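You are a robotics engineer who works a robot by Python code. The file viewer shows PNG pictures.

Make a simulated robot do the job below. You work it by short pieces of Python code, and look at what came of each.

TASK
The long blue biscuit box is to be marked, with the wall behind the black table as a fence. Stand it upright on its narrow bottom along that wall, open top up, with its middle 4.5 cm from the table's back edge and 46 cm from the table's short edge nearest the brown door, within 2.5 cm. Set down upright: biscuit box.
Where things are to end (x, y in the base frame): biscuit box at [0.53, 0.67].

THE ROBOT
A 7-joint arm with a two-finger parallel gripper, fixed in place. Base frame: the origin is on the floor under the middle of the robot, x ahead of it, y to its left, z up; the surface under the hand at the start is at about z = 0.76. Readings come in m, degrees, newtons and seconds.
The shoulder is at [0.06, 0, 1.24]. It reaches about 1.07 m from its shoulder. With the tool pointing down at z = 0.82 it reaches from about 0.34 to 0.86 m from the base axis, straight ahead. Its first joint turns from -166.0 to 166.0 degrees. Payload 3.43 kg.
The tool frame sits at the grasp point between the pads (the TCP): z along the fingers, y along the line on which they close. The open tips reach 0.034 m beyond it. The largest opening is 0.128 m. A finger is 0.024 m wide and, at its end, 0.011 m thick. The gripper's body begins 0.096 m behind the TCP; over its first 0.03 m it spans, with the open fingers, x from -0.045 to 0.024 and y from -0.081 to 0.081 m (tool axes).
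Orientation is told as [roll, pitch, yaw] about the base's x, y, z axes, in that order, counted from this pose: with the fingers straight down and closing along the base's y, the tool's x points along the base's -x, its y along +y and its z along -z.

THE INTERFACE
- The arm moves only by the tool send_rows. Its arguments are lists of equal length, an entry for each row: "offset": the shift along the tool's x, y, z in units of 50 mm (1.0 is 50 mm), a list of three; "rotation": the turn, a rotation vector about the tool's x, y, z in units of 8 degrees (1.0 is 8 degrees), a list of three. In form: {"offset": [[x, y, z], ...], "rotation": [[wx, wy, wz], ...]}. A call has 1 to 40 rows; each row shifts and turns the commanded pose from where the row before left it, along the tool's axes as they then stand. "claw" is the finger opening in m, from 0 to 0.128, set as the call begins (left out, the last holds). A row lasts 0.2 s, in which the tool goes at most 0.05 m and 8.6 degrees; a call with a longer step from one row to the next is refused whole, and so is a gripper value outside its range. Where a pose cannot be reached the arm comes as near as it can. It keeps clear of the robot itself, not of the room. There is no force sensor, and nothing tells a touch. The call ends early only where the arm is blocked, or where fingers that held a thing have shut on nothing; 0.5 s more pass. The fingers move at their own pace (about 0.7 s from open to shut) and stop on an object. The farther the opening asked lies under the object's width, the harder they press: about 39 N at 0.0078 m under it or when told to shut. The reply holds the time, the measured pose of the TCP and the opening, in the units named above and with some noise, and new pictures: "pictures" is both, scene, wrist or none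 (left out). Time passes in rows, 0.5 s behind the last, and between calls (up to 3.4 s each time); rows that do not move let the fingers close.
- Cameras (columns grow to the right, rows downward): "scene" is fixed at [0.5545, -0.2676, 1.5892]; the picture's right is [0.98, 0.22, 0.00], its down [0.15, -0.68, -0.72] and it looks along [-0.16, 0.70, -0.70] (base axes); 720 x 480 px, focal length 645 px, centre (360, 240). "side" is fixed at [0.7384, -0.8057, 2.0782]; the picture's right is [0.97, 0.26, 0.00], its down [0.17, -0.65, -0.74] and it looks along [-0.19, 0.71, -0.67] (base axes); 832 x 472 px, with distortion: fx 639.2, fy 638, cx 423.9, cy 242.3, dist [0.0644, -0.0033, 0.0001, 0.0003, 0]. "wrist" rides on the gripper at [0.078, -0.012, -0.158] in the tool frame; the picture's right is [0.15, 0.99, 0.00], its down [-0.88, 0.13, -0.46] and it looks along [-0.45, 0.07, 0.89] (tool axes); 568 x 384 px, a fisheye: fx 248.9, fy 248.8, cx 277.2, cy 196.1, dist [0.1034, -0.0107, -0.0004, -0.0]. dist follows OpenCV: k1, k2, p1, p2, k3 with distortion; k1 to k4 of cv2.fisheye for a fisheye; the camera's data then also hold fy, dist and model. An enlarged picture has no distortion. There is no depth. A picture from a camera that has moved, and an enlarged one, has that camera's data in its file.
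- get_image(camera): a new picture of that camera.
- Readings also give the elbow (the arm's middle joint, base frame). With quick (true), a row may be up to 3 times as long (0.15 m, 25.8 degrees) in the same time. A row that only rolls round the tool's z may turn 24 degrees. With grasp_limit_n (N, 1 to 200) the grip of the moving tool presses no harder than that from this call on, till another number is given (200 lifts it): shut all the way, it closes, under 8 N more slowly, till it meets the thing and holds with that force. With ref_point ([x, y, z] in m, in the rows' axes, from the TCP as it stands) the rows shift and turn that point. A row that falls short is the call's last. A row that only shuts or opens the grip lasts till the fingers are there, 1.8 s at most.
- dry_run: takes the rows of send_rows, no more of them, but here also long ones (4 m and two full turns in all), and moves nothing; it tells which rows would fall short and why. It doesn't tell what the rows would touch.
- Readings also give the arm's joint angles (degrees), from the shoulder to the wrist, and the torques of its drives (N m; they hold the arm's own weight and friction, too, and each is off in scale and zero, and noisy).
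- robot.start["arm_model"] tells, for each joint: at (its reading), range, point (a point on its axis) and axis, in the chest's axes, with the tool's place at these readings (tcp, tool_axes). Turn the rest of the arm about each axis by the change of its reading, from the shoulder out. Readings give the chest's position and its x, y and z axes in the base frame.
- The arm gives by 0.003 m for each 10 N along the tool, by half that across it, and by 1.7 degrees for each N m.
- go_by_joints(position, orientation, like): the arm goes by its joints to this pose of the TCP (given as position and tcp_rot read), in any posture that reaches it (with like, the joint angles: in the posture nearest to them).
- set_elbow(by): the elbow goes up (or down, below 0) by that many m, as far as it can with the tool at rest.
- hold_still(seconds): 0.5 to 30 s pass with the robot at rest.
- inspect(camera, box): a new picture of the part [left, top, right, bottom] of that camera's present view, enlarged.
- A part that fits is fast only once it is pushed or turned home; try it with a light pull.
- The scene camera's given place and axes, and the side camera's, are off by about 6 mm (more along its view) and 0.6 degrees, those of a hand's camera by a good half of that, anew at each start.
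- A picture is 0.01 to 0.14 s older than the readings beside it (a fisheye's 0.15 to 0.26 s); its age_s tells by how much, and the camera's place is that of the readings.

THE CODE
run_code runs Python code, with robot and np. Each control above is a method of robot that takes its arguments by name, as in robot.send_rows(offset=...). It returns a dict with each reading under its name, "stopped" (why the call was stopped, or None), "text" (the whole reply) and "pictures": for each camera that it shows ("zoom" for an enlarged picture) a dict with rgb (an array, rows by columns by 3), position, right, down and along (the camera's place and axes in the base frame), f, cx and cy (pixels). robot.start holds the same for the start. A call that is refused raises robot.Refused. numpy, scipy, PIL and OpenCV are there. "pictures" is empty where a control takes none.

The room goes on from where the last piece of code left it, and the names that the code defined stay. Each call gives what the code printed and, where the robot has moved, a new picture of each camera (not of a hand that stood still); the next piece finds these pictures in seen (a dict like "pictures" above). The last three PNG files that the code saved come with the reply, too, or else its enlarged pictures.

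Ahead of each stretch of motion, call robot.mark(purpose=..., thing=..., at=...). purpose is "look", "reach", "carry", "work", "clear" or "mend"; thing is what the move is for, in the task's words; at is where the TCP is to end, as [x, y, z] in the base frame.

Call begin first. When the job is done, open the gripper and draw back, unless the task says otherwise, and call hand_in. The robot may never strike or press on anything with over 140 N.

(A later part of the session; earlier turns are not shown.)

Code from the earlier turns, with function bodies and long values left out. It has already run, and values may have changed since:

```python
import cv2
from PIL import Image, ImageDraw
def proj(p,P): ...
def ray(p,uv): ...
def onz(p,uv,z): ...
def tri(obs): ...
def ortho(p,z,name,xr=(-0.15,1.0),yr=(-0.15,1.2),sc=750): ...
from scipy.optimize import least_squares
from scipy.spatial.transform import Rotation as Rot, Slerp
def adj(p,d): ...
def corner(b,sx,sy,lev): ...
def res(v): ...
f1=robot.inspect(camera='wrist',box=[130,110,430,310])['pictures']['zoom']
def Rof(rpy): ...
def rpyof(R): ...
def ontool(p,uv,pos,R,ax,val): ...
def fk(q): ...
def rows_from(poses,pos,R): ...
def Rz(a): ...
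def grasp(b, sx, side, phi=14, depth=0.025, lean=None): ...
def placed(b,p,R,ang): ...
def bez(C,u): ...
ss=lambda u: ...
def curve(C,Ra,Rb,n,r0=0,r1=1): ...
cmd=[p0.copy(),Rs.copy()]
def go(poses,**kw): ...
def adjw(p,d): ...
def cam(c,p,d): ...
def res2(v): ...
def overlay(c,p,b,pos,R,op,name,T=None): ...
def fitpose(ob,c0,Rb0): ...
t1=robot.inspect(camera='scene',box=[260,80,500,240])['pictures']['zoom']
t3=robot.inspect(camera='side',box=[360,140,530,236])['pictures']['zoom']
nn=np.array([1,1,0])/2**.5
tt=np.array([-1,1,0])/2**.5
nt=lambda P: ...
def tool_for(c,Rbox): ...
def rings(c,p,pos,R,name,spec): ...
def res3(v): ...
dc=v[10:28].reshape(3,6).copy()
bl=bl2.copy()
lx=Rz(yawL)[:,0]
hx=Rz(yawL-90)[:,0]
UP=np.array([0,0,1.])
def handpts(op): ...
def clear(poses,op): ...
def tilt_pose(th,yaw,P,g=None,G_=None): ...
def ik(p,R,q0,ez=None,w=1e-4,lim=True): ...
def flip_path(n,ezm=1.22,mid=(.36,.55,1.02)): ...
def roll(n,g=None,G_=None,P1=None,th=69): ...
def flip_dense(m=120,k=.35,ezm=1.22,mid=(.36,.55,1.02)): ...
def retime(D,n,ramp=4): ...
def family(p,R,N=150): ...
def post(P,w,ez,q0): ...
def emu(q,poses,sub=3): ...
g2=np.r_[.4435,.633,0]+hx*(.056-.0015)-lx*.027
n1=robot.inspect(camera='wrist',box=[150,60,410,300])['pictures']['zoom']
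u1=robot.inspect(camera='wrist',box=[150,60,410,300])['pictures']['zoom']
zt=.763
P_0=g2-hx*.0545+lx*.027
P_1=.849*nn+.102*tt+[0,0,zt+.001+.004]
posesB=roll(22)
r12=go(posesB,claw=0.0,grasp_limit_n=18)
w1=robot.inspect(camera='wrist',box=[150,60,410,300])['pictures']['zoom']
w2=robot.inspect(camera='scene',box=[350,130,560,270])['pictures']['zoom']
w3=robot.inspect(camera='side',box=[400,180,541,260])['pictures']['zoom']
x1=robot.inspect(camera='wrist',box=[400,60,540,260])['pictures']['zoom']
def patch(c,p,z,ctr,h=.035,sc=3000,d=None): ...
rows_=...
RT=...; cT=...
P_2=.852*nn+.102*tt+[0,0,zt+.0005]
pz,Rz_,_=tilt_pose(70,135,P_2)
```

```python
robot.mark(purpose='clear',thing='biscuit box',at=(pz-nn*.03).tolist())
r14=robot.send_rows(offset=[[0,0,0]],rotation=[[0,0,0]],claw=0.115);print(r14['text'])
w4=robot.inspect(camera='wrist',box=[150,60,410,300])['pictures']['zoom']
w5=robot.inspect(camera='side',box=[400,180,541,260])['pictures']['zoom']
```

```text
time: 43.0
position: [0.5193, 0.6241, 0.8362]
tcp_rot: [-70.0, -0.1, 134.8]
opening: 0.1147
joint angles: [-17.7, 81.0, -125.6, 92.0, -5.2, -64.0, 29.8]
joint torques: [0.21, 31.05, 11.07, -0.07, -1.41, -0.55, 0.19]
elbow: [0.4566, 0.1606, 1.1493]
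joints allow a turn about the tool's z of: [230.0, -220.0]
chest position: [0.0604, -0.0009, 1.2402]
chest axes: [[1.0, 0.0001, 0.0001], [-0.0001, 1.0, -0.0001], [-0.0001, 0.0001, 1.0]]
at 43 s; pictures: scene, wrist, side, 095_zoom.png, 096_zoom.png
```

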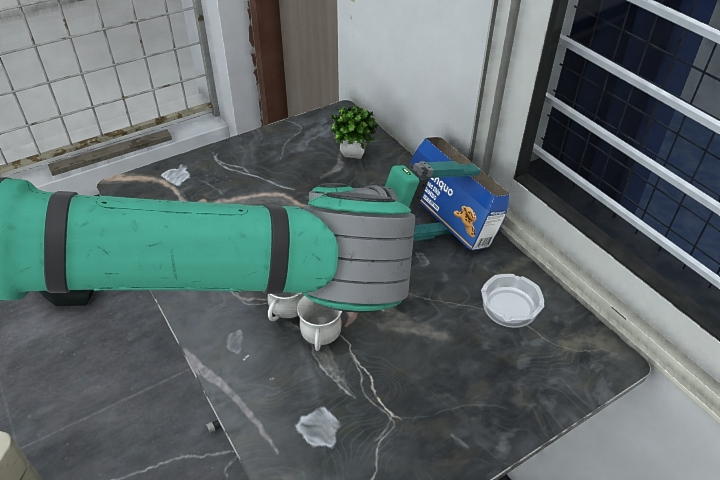

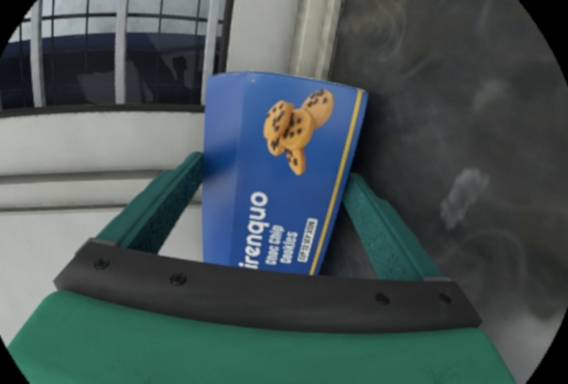

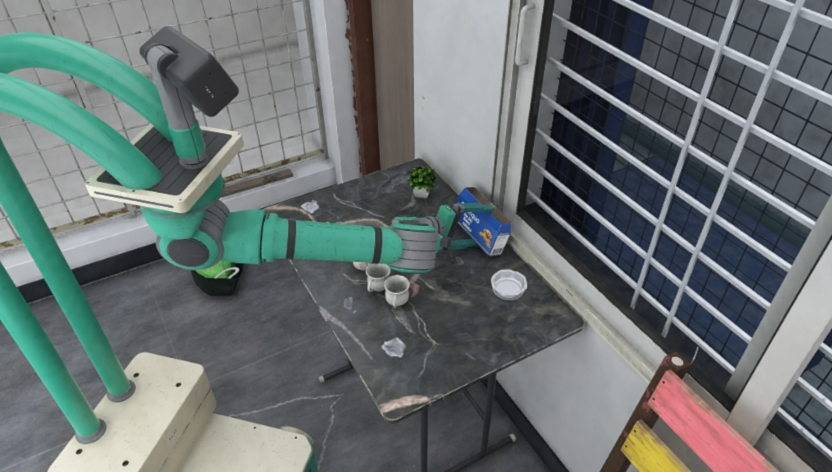

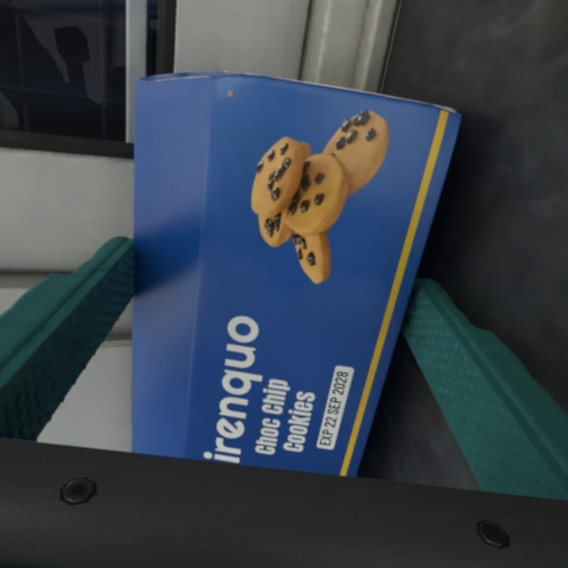

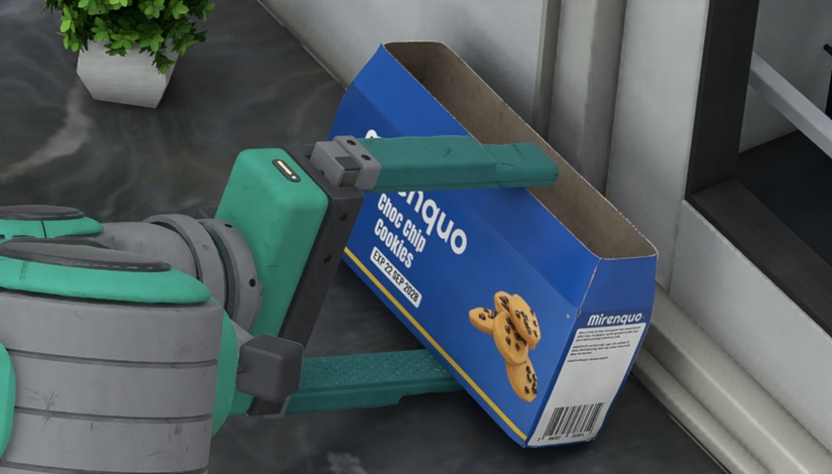

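```python
r15=go(curve([cmd[0],cmd[0]-nn*.024,cmd[0]-nn*.032+UP*.001],cmd[1],cmd[1],9))
w4=robot.inspect(camera='wrist',box=[150,40,410,280])['pictures']['zoom']
w5=robot.inspect(camera='side',box=[400,180,541,260])['pictures']['zoom']
w6=robot.inspect(camera='scene',box=[350,130,560,270])['pictures']['zoom']
```

```text
max step 0.0053162496764632625 0.0
time: 45.1
position: [0.4954, 0.6011, 0.8394]
tcp_rot: [-70.0, -0.1, 134.8]
opening: 0.1147
joint angles: [-16.1, 81.3, -126.6, 97.8, -6.1, -68.4, 30.0]
joint torques: [0.08, 30.16, 10.41, 0.77, -1.4, -0.38, 0.09]
elbow: [0.4608, 0.1496, 1.1491]
joints allow a turn about the tool's z of: [230.0, -220.0]
chest position: [0.0604, -0.001, 1.2402]
chest axes: [[1.0, 0.0001, 0.0001], [-0.0001, 1.0, 0.0], [-0.0001, 0.0, 1.0]]
cmd [0.4958 0.6019 0.8385] [-70.   0. 135.]
at 45 s; pictures: scene, wrist, side, 099_zoom.png, 100_zoom.png, 101_zoom.png
```

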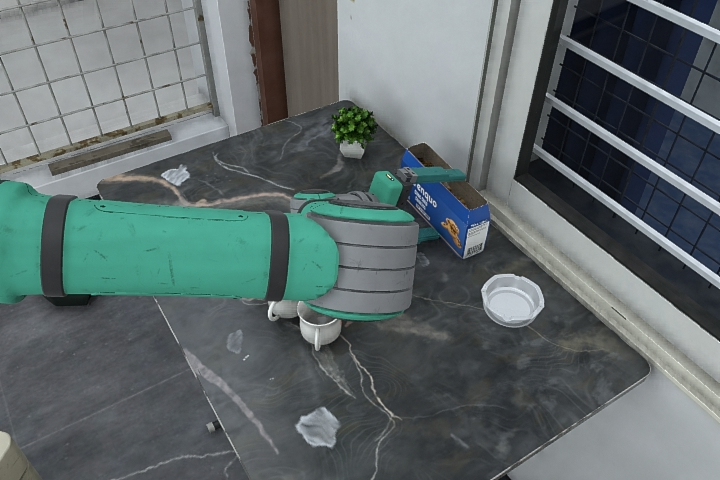

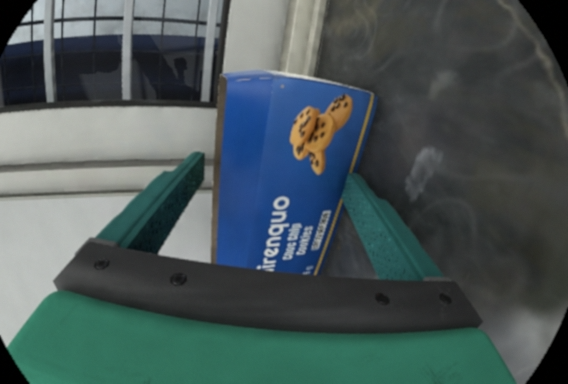

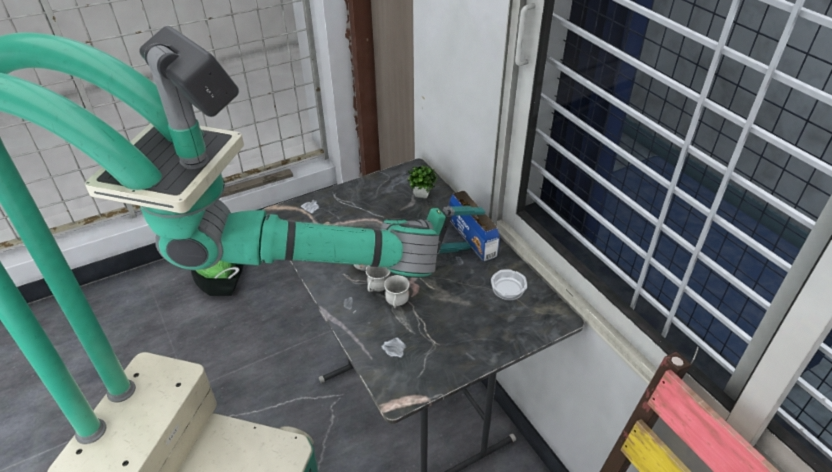

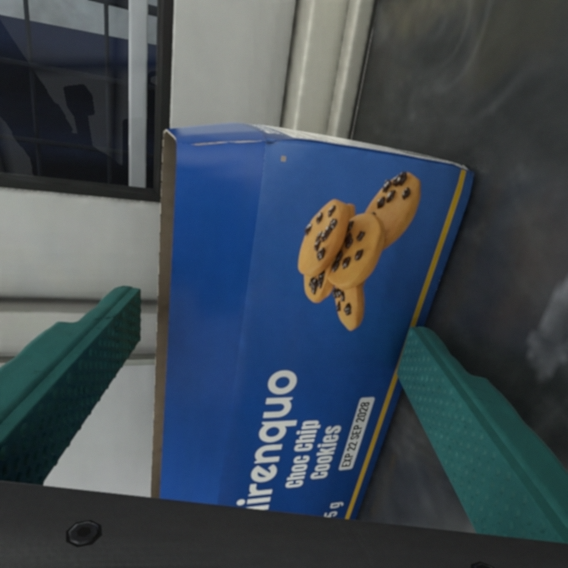

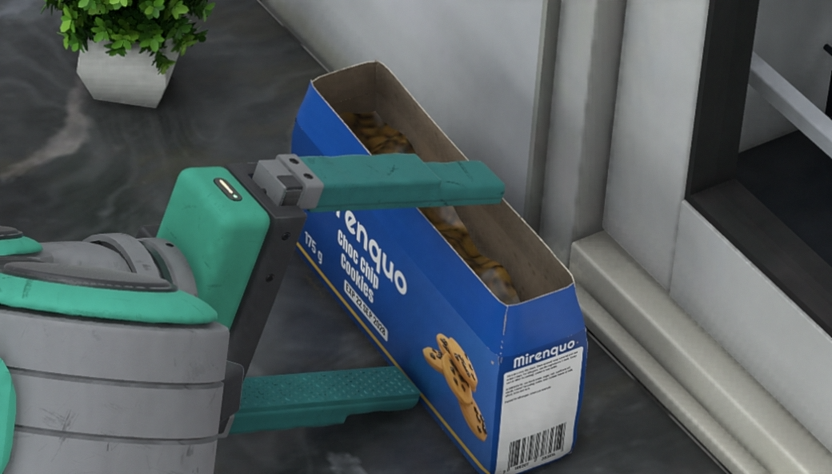

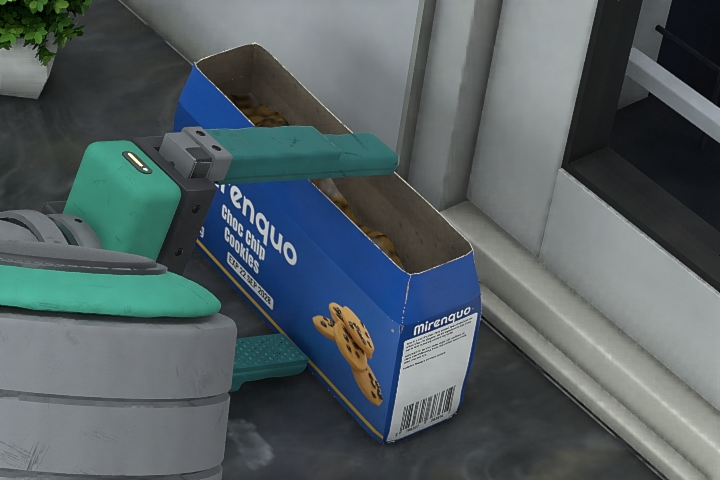

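```python
p15=np.array(r15['position']);R15=Rof(r15['tcp_rot'])
def fitstand(ob):
    def f(v):
        b=np.r_[v[0],v[1],v[2],v[3],bl[4:6],bl[6:8]*v[4],bl[8:]]
        return np.r_[np.concatenate([proj(cam(c,p,dc),corner(b,*k))-uv for c,p,k,uv in ob]),(v[2]-.762)*2000]
    o=least_squares(f,[.52,.66,.762,2.356,1]);x=o.x
    print('centre',x[:3],'n,t',nt(x[:3]),'yaw',np.degrees(x[3]),'height scale',x[4],'rms',np.sqrt(np.mean(o.fun**2)));return x
obS=[(0,w6,(1,1,2),(193,63)),(0,w6,(1,-1,2),(254,42)),(0,w6,(-1,1,2),(410,275)),(0,w6,(-1,-1,2),(473,249)),(0,w6,(-1,1,0),(386,444)),(0,w6,(-1,-1,0),(457,414)),
(1,w5,(1,1,2),(311,81)),(1,w5,(1,-1,2),(378,60)),(1,w5,(-1,1,2),(507,306)),(1,w5,(-1,-1,2),(574,283)),(1,w5,(-1,-1,0),(573,453)),(2,w4,(-1,1,0),(475,173)),(2,w4,(-1,1,2),(177,143))]
xs=fitstand(obS);fitpose(obS,xs[:3],Rz(135))
tip=p15+R15@np.array([0,.1147/2,.034]);print('lower tip',tip,nt(tip));tu=p15+R15@np.array([0,-.1147/2,.034]);print('upper',tu,nt(tu))
```

```text
centre [0.5049 0.6499 0.7619] n,t [0.8166 0.1025] yaw 131.64858278663863 height scale 0.9988681542591975 rms 1.3434386436604628
box [0.5048 0.6503 0.7622] [ -0.2343  -0.349  131.7377] [ 1.  -0.5  1.2 -0.4 -0.7  0.5  1.7  0.6 -2.2  1.7  1.3 -0.1 -1.2  0.6
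 -1.7  0.1 -1.   1.8  1.8  0.3 -0.4  0.8 -2.3 -0.5 -1.1  1.6]
lower tip [0.5041 0.6099 0.7739] [0.7877 0.0748]
upper [0.532  0.6374 0.8817] [0.8269 0.0745]
at 45 s; pictures: none, as the robot has not moved
```

```python
a=cmd[0].copy();b_=a+tt*.024+UP*.001;e_=b_+nn*.0365
robot.mark(purpose='work',thing='biscuit box',at=e_.tolist())
r16=go(curve([a,b_,b_,e_],cmd[1],cmd[1],12))
w4=robot.inspect(camera='wrist',box=[150,40,410,280])['pictures']['zoom']
w5=robot.inspect(camera='side',box=[400,180,541,260])['pictures']['zoom']
w6=robot.inspect(camera='scene',box=[350,130,560,270])['pictures']['zoom']
```

```text
max step 0.006769635498589149 0.0
time: 48.1
position: [0.504, 0.644, 0.839]
tcp_rot: [-70.0, -0.1, 134.8]
opening: 0.1147
joint angles: [-20.3, 80.5, -124.3, 90.5, -3.6, -64.8, 28.8]
joint torques: [-0.19, 31.0, 10.4, 0.11, -1.25, -0.31, 0.08]
elbow: [0.45, 0.1794, 1.1441]
joints allow a turn about the tool's z of: [230.0, -220.0]
chest position: [0.0603, -0.0009, 1.2402]
chest axes: [[1.0, 0.0001, 0.0001], [-0.0001, 1.0, -0.0001], [-0.0001, 0.0001, 1.0]]
cmd [0.5046 0.6446 0.8395] [-70.   0. 135.]
at 48 s; pictures: scene, wrist, side, 104_zoom.png, 105_zoom.png, 106_zoom.png
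```

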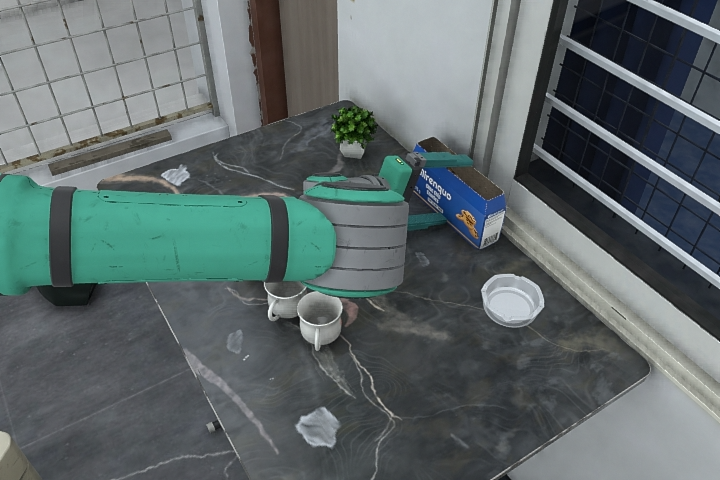

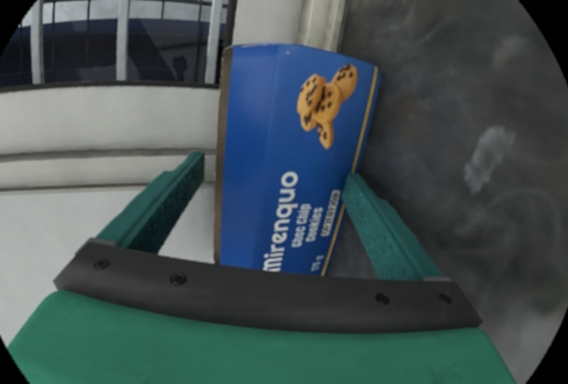

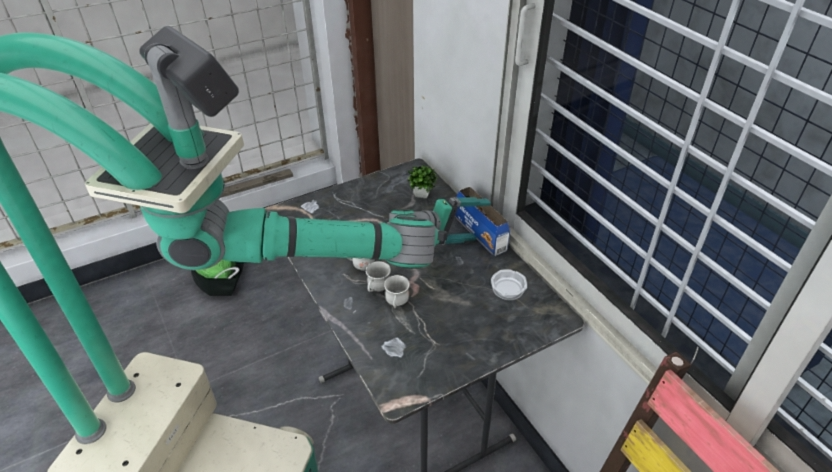

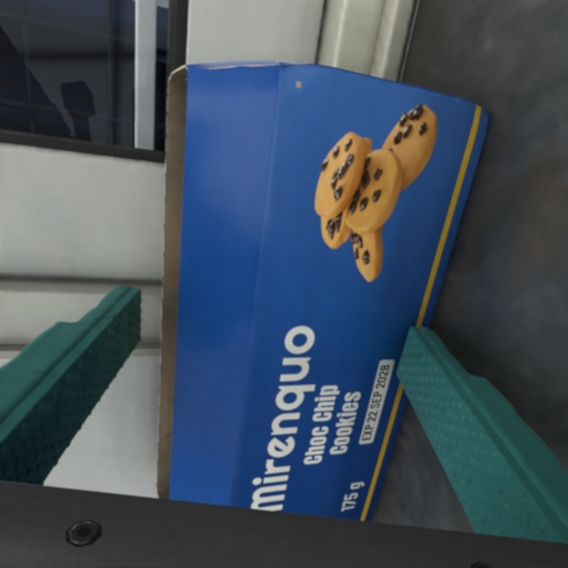

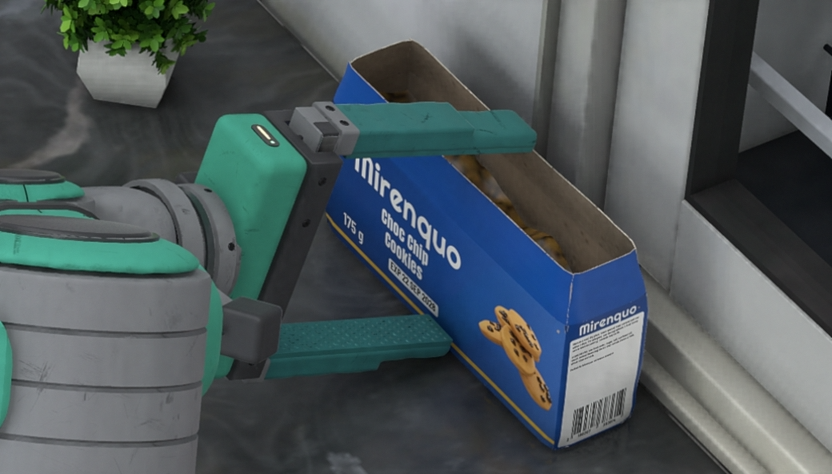

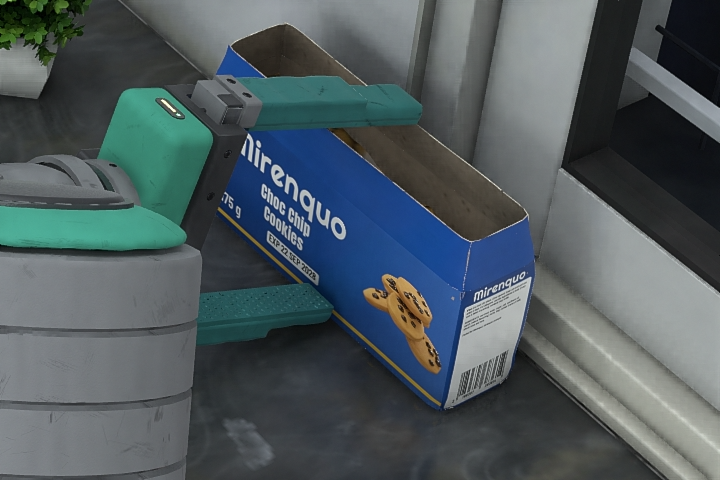

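```python
obS=[(0,w6,(1,1,2),(229,44)),(0,w6,(1,-1,2),(287,23)),(0,w6,(-1,1,2),(471,242)),(0,w6,(-1,-1,2),(529,216)),(0,w6,(-1,1,0),(443,411)),(0,w6,(-1,-1,0),(508,380)),
(1,w5,(1,1,2),(349,61)),(1,w5,(1,-1,2),(413,39)),(1,w5,(-1,1,2),(573,274)),(1,w5,(-1,-1,2),(637,249)),(1,w5,(-1,-1,0),(632,420)),(1,w5,(-1,1,0),(556,452)),(2,w4,(-1,1,0),(490,112)),(2,w4,(-1,1,2),(187,66))]
xs=fitstand(obS)
nb=np.mean([onz(cam(0,t1,dc),u,.762)@nn for u in[(360,138),(450,216),(600,348)]]+[onz(cam(1,t3,dc),u,.762)@nn for u in[(430,218),(620,408)]])
tf=np.mean([onz(cam(0,t1,dc),(236,65),.762)@tt,onz(cam(1,t3,dc),(266,96),.762)@tt])
print('from back edge',nb-xs[:3]@nn,'from door edge',tf-xs[:3]@tt)
a=cmd[0].copy();endp=a-nn*.13+UP*.11
back=curve([a,a-nn*.07+UP*.025,endp],cmd[1],Rof([-55,0,135]),10,.2,1)
clear(back,.128)
for q in emu(r16['joint angles'],back)[::3]:print(np.round(q),fk(q)[2][3],fk(q)[2][5])
```

```text
centre [0.5256 0.6763 0.7617] n,t [0.8499 0.1066] yaw 135.78767211017 height scale 0.9989378428715947 rms 1.9633367455615593
from back edge 0.04530618718316437 from door edge 0.45505021132585344
[0.5014 0.6414 0.8411] [-70.   0. 135.] wall 0.028 table -0.0040
[0.4929 0.6329 0.8463] [-70.   0. 135.] wall 0.040 table 0.0012
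[0.4808 0.6208 0.8553] [-69.4   0.  135. ] wall 0.057 table 0.0102
[0.4669 0.6069 0.8683] [-67.7   0.  135. ] wall 0.075 table 0.0230
[0.4528 0.5928 0.8844] [-65.3   0.  135. ] wall 0.092 table 0.0391
[0.4399 0.5799 0.9023] [-62.5   0.  135. ] wall 0.108 table 0.0570
[0.4288 0.5688 0.9198] [-59.7  -0.  135. ] wall 0.121 table 0.0749
[0.4202 0.5602 0.935 ] [-57.3   0.  135. ] wall 0.132 table 0.0905
[0.4147 0.5547 0.9455] [-55.6  -0.  135. ] wall 0.138 table 0.1014
[0.4127 0.5527 0.9495] [-55.  -0. 135.] wall 0.140 table 0.1055
[ -20.   81. -124.   91.   -4.  -65.   29.] [0.4481 0.1767 1.1473] [0.3346 0.4746 0.927 ]
[ -17.   84. -124.  103.    0.  -71.   27.] [0.4615 0.157  1.1718] [0.3027 0.4427 0.9637]
[ -14.   91. -119.  116.   14.  -75.   22.] [0.4744 0.1368 1.2277] [0.2755 0.4155 1.0463]
[ -12.   95. -116.  120.   23.  -75.   20.] [0.477  0.1278 1.2609] [0.2673 0.4073 1.0934]
at 48 s; pictures: none, as the robot has not moved
```

```python
robot.mark(purpose='clear',thing='biscuit box',at=endp.tolist())
r17=go(back)
y1=robot.inspect(camera='scene',box=[350,130,560,270])['pictures']['zoom']
y2=robot.inspect(camera='side',box=[240,120,600,430])['pictures']['zoom']
y3=robot.inspect(camera='scene',box=[200,210,410,350])['pictures']['zoom']
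```

```text
max step 0.025594057469050992 2.7539062499999973
time: 50.4
position: [0.4117, 0.5528, 0.9496]
tcp_rot: [-55.1, 0.0, 135.0]
opening: 0.1147
joint angles: [-12.4, 95.2, -116.1, 120.4, 22.7, -74.9, 20.3]
joint torques: [-0.18, 27.22, 11.43, -0.05, -1.27, -0.34, 0.02]
elbow: [0.4784, 0.1313, 1.2655]
joints allow a turn about the tool's z of: [240.0, -90.0]
chest position: [0.0603, -0.0009, 1.2402]
chest axes: [[1.0, 0.0001, 0.0001], [-0.0001, 1.0, -0.0001], [-0.0001, 0.0001, 1.0]]
cmd [0.4127 0.5527 0.9495] [-55.  -0. 135.]
at 50 s; pictures: scene, wrist, side, 109_zoom.png, 110_zoom.png, 111_zoom.png
```

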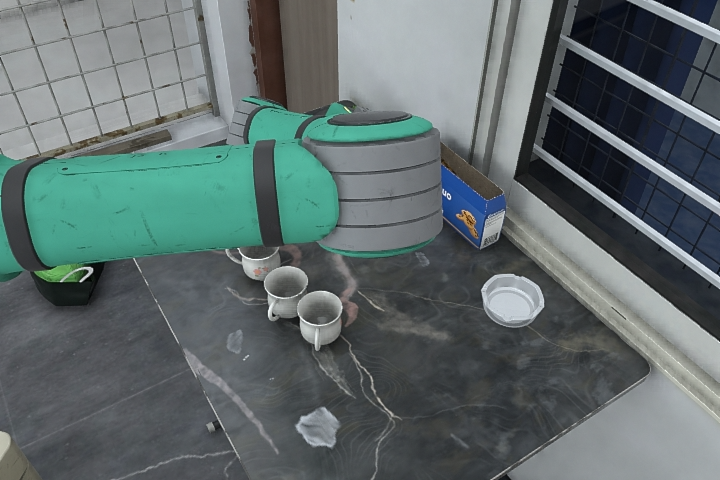

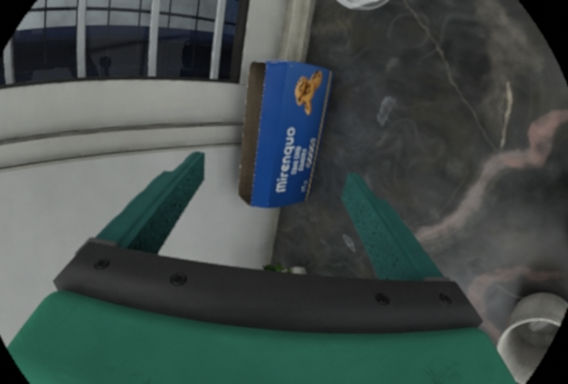

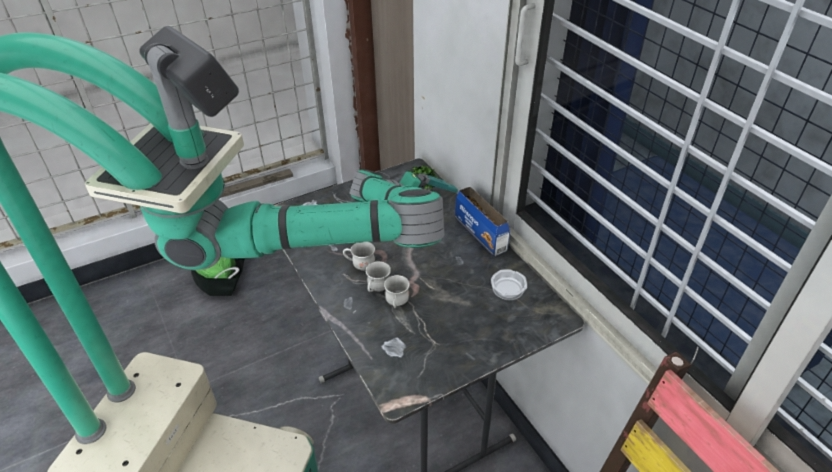

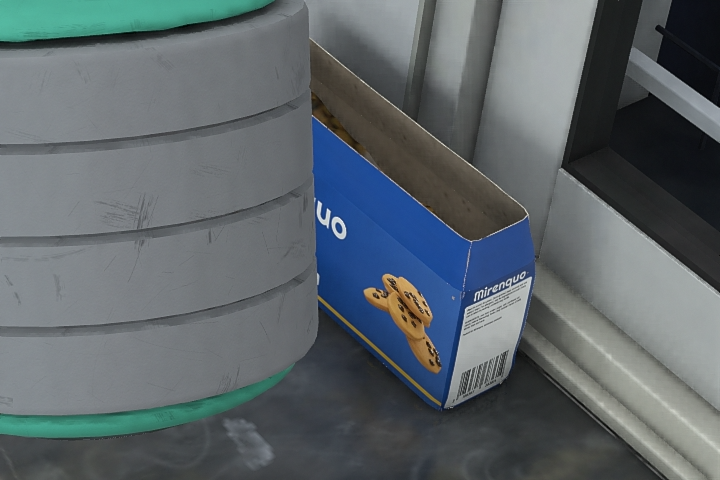

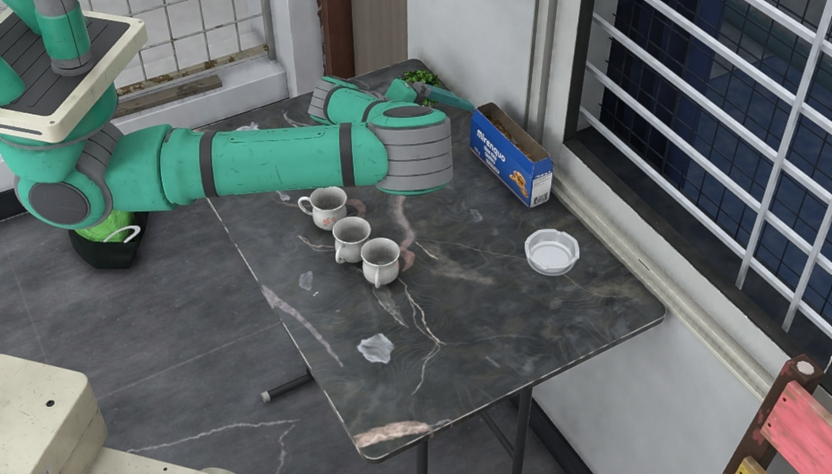

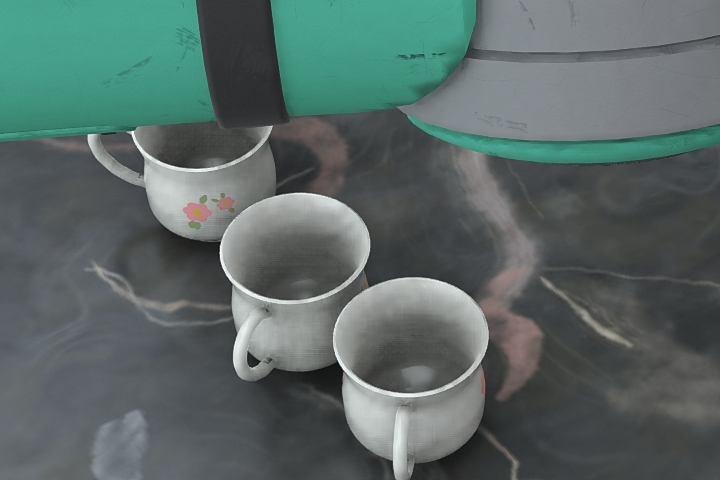

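Request:
hand_in()

```text
Handed in.
```

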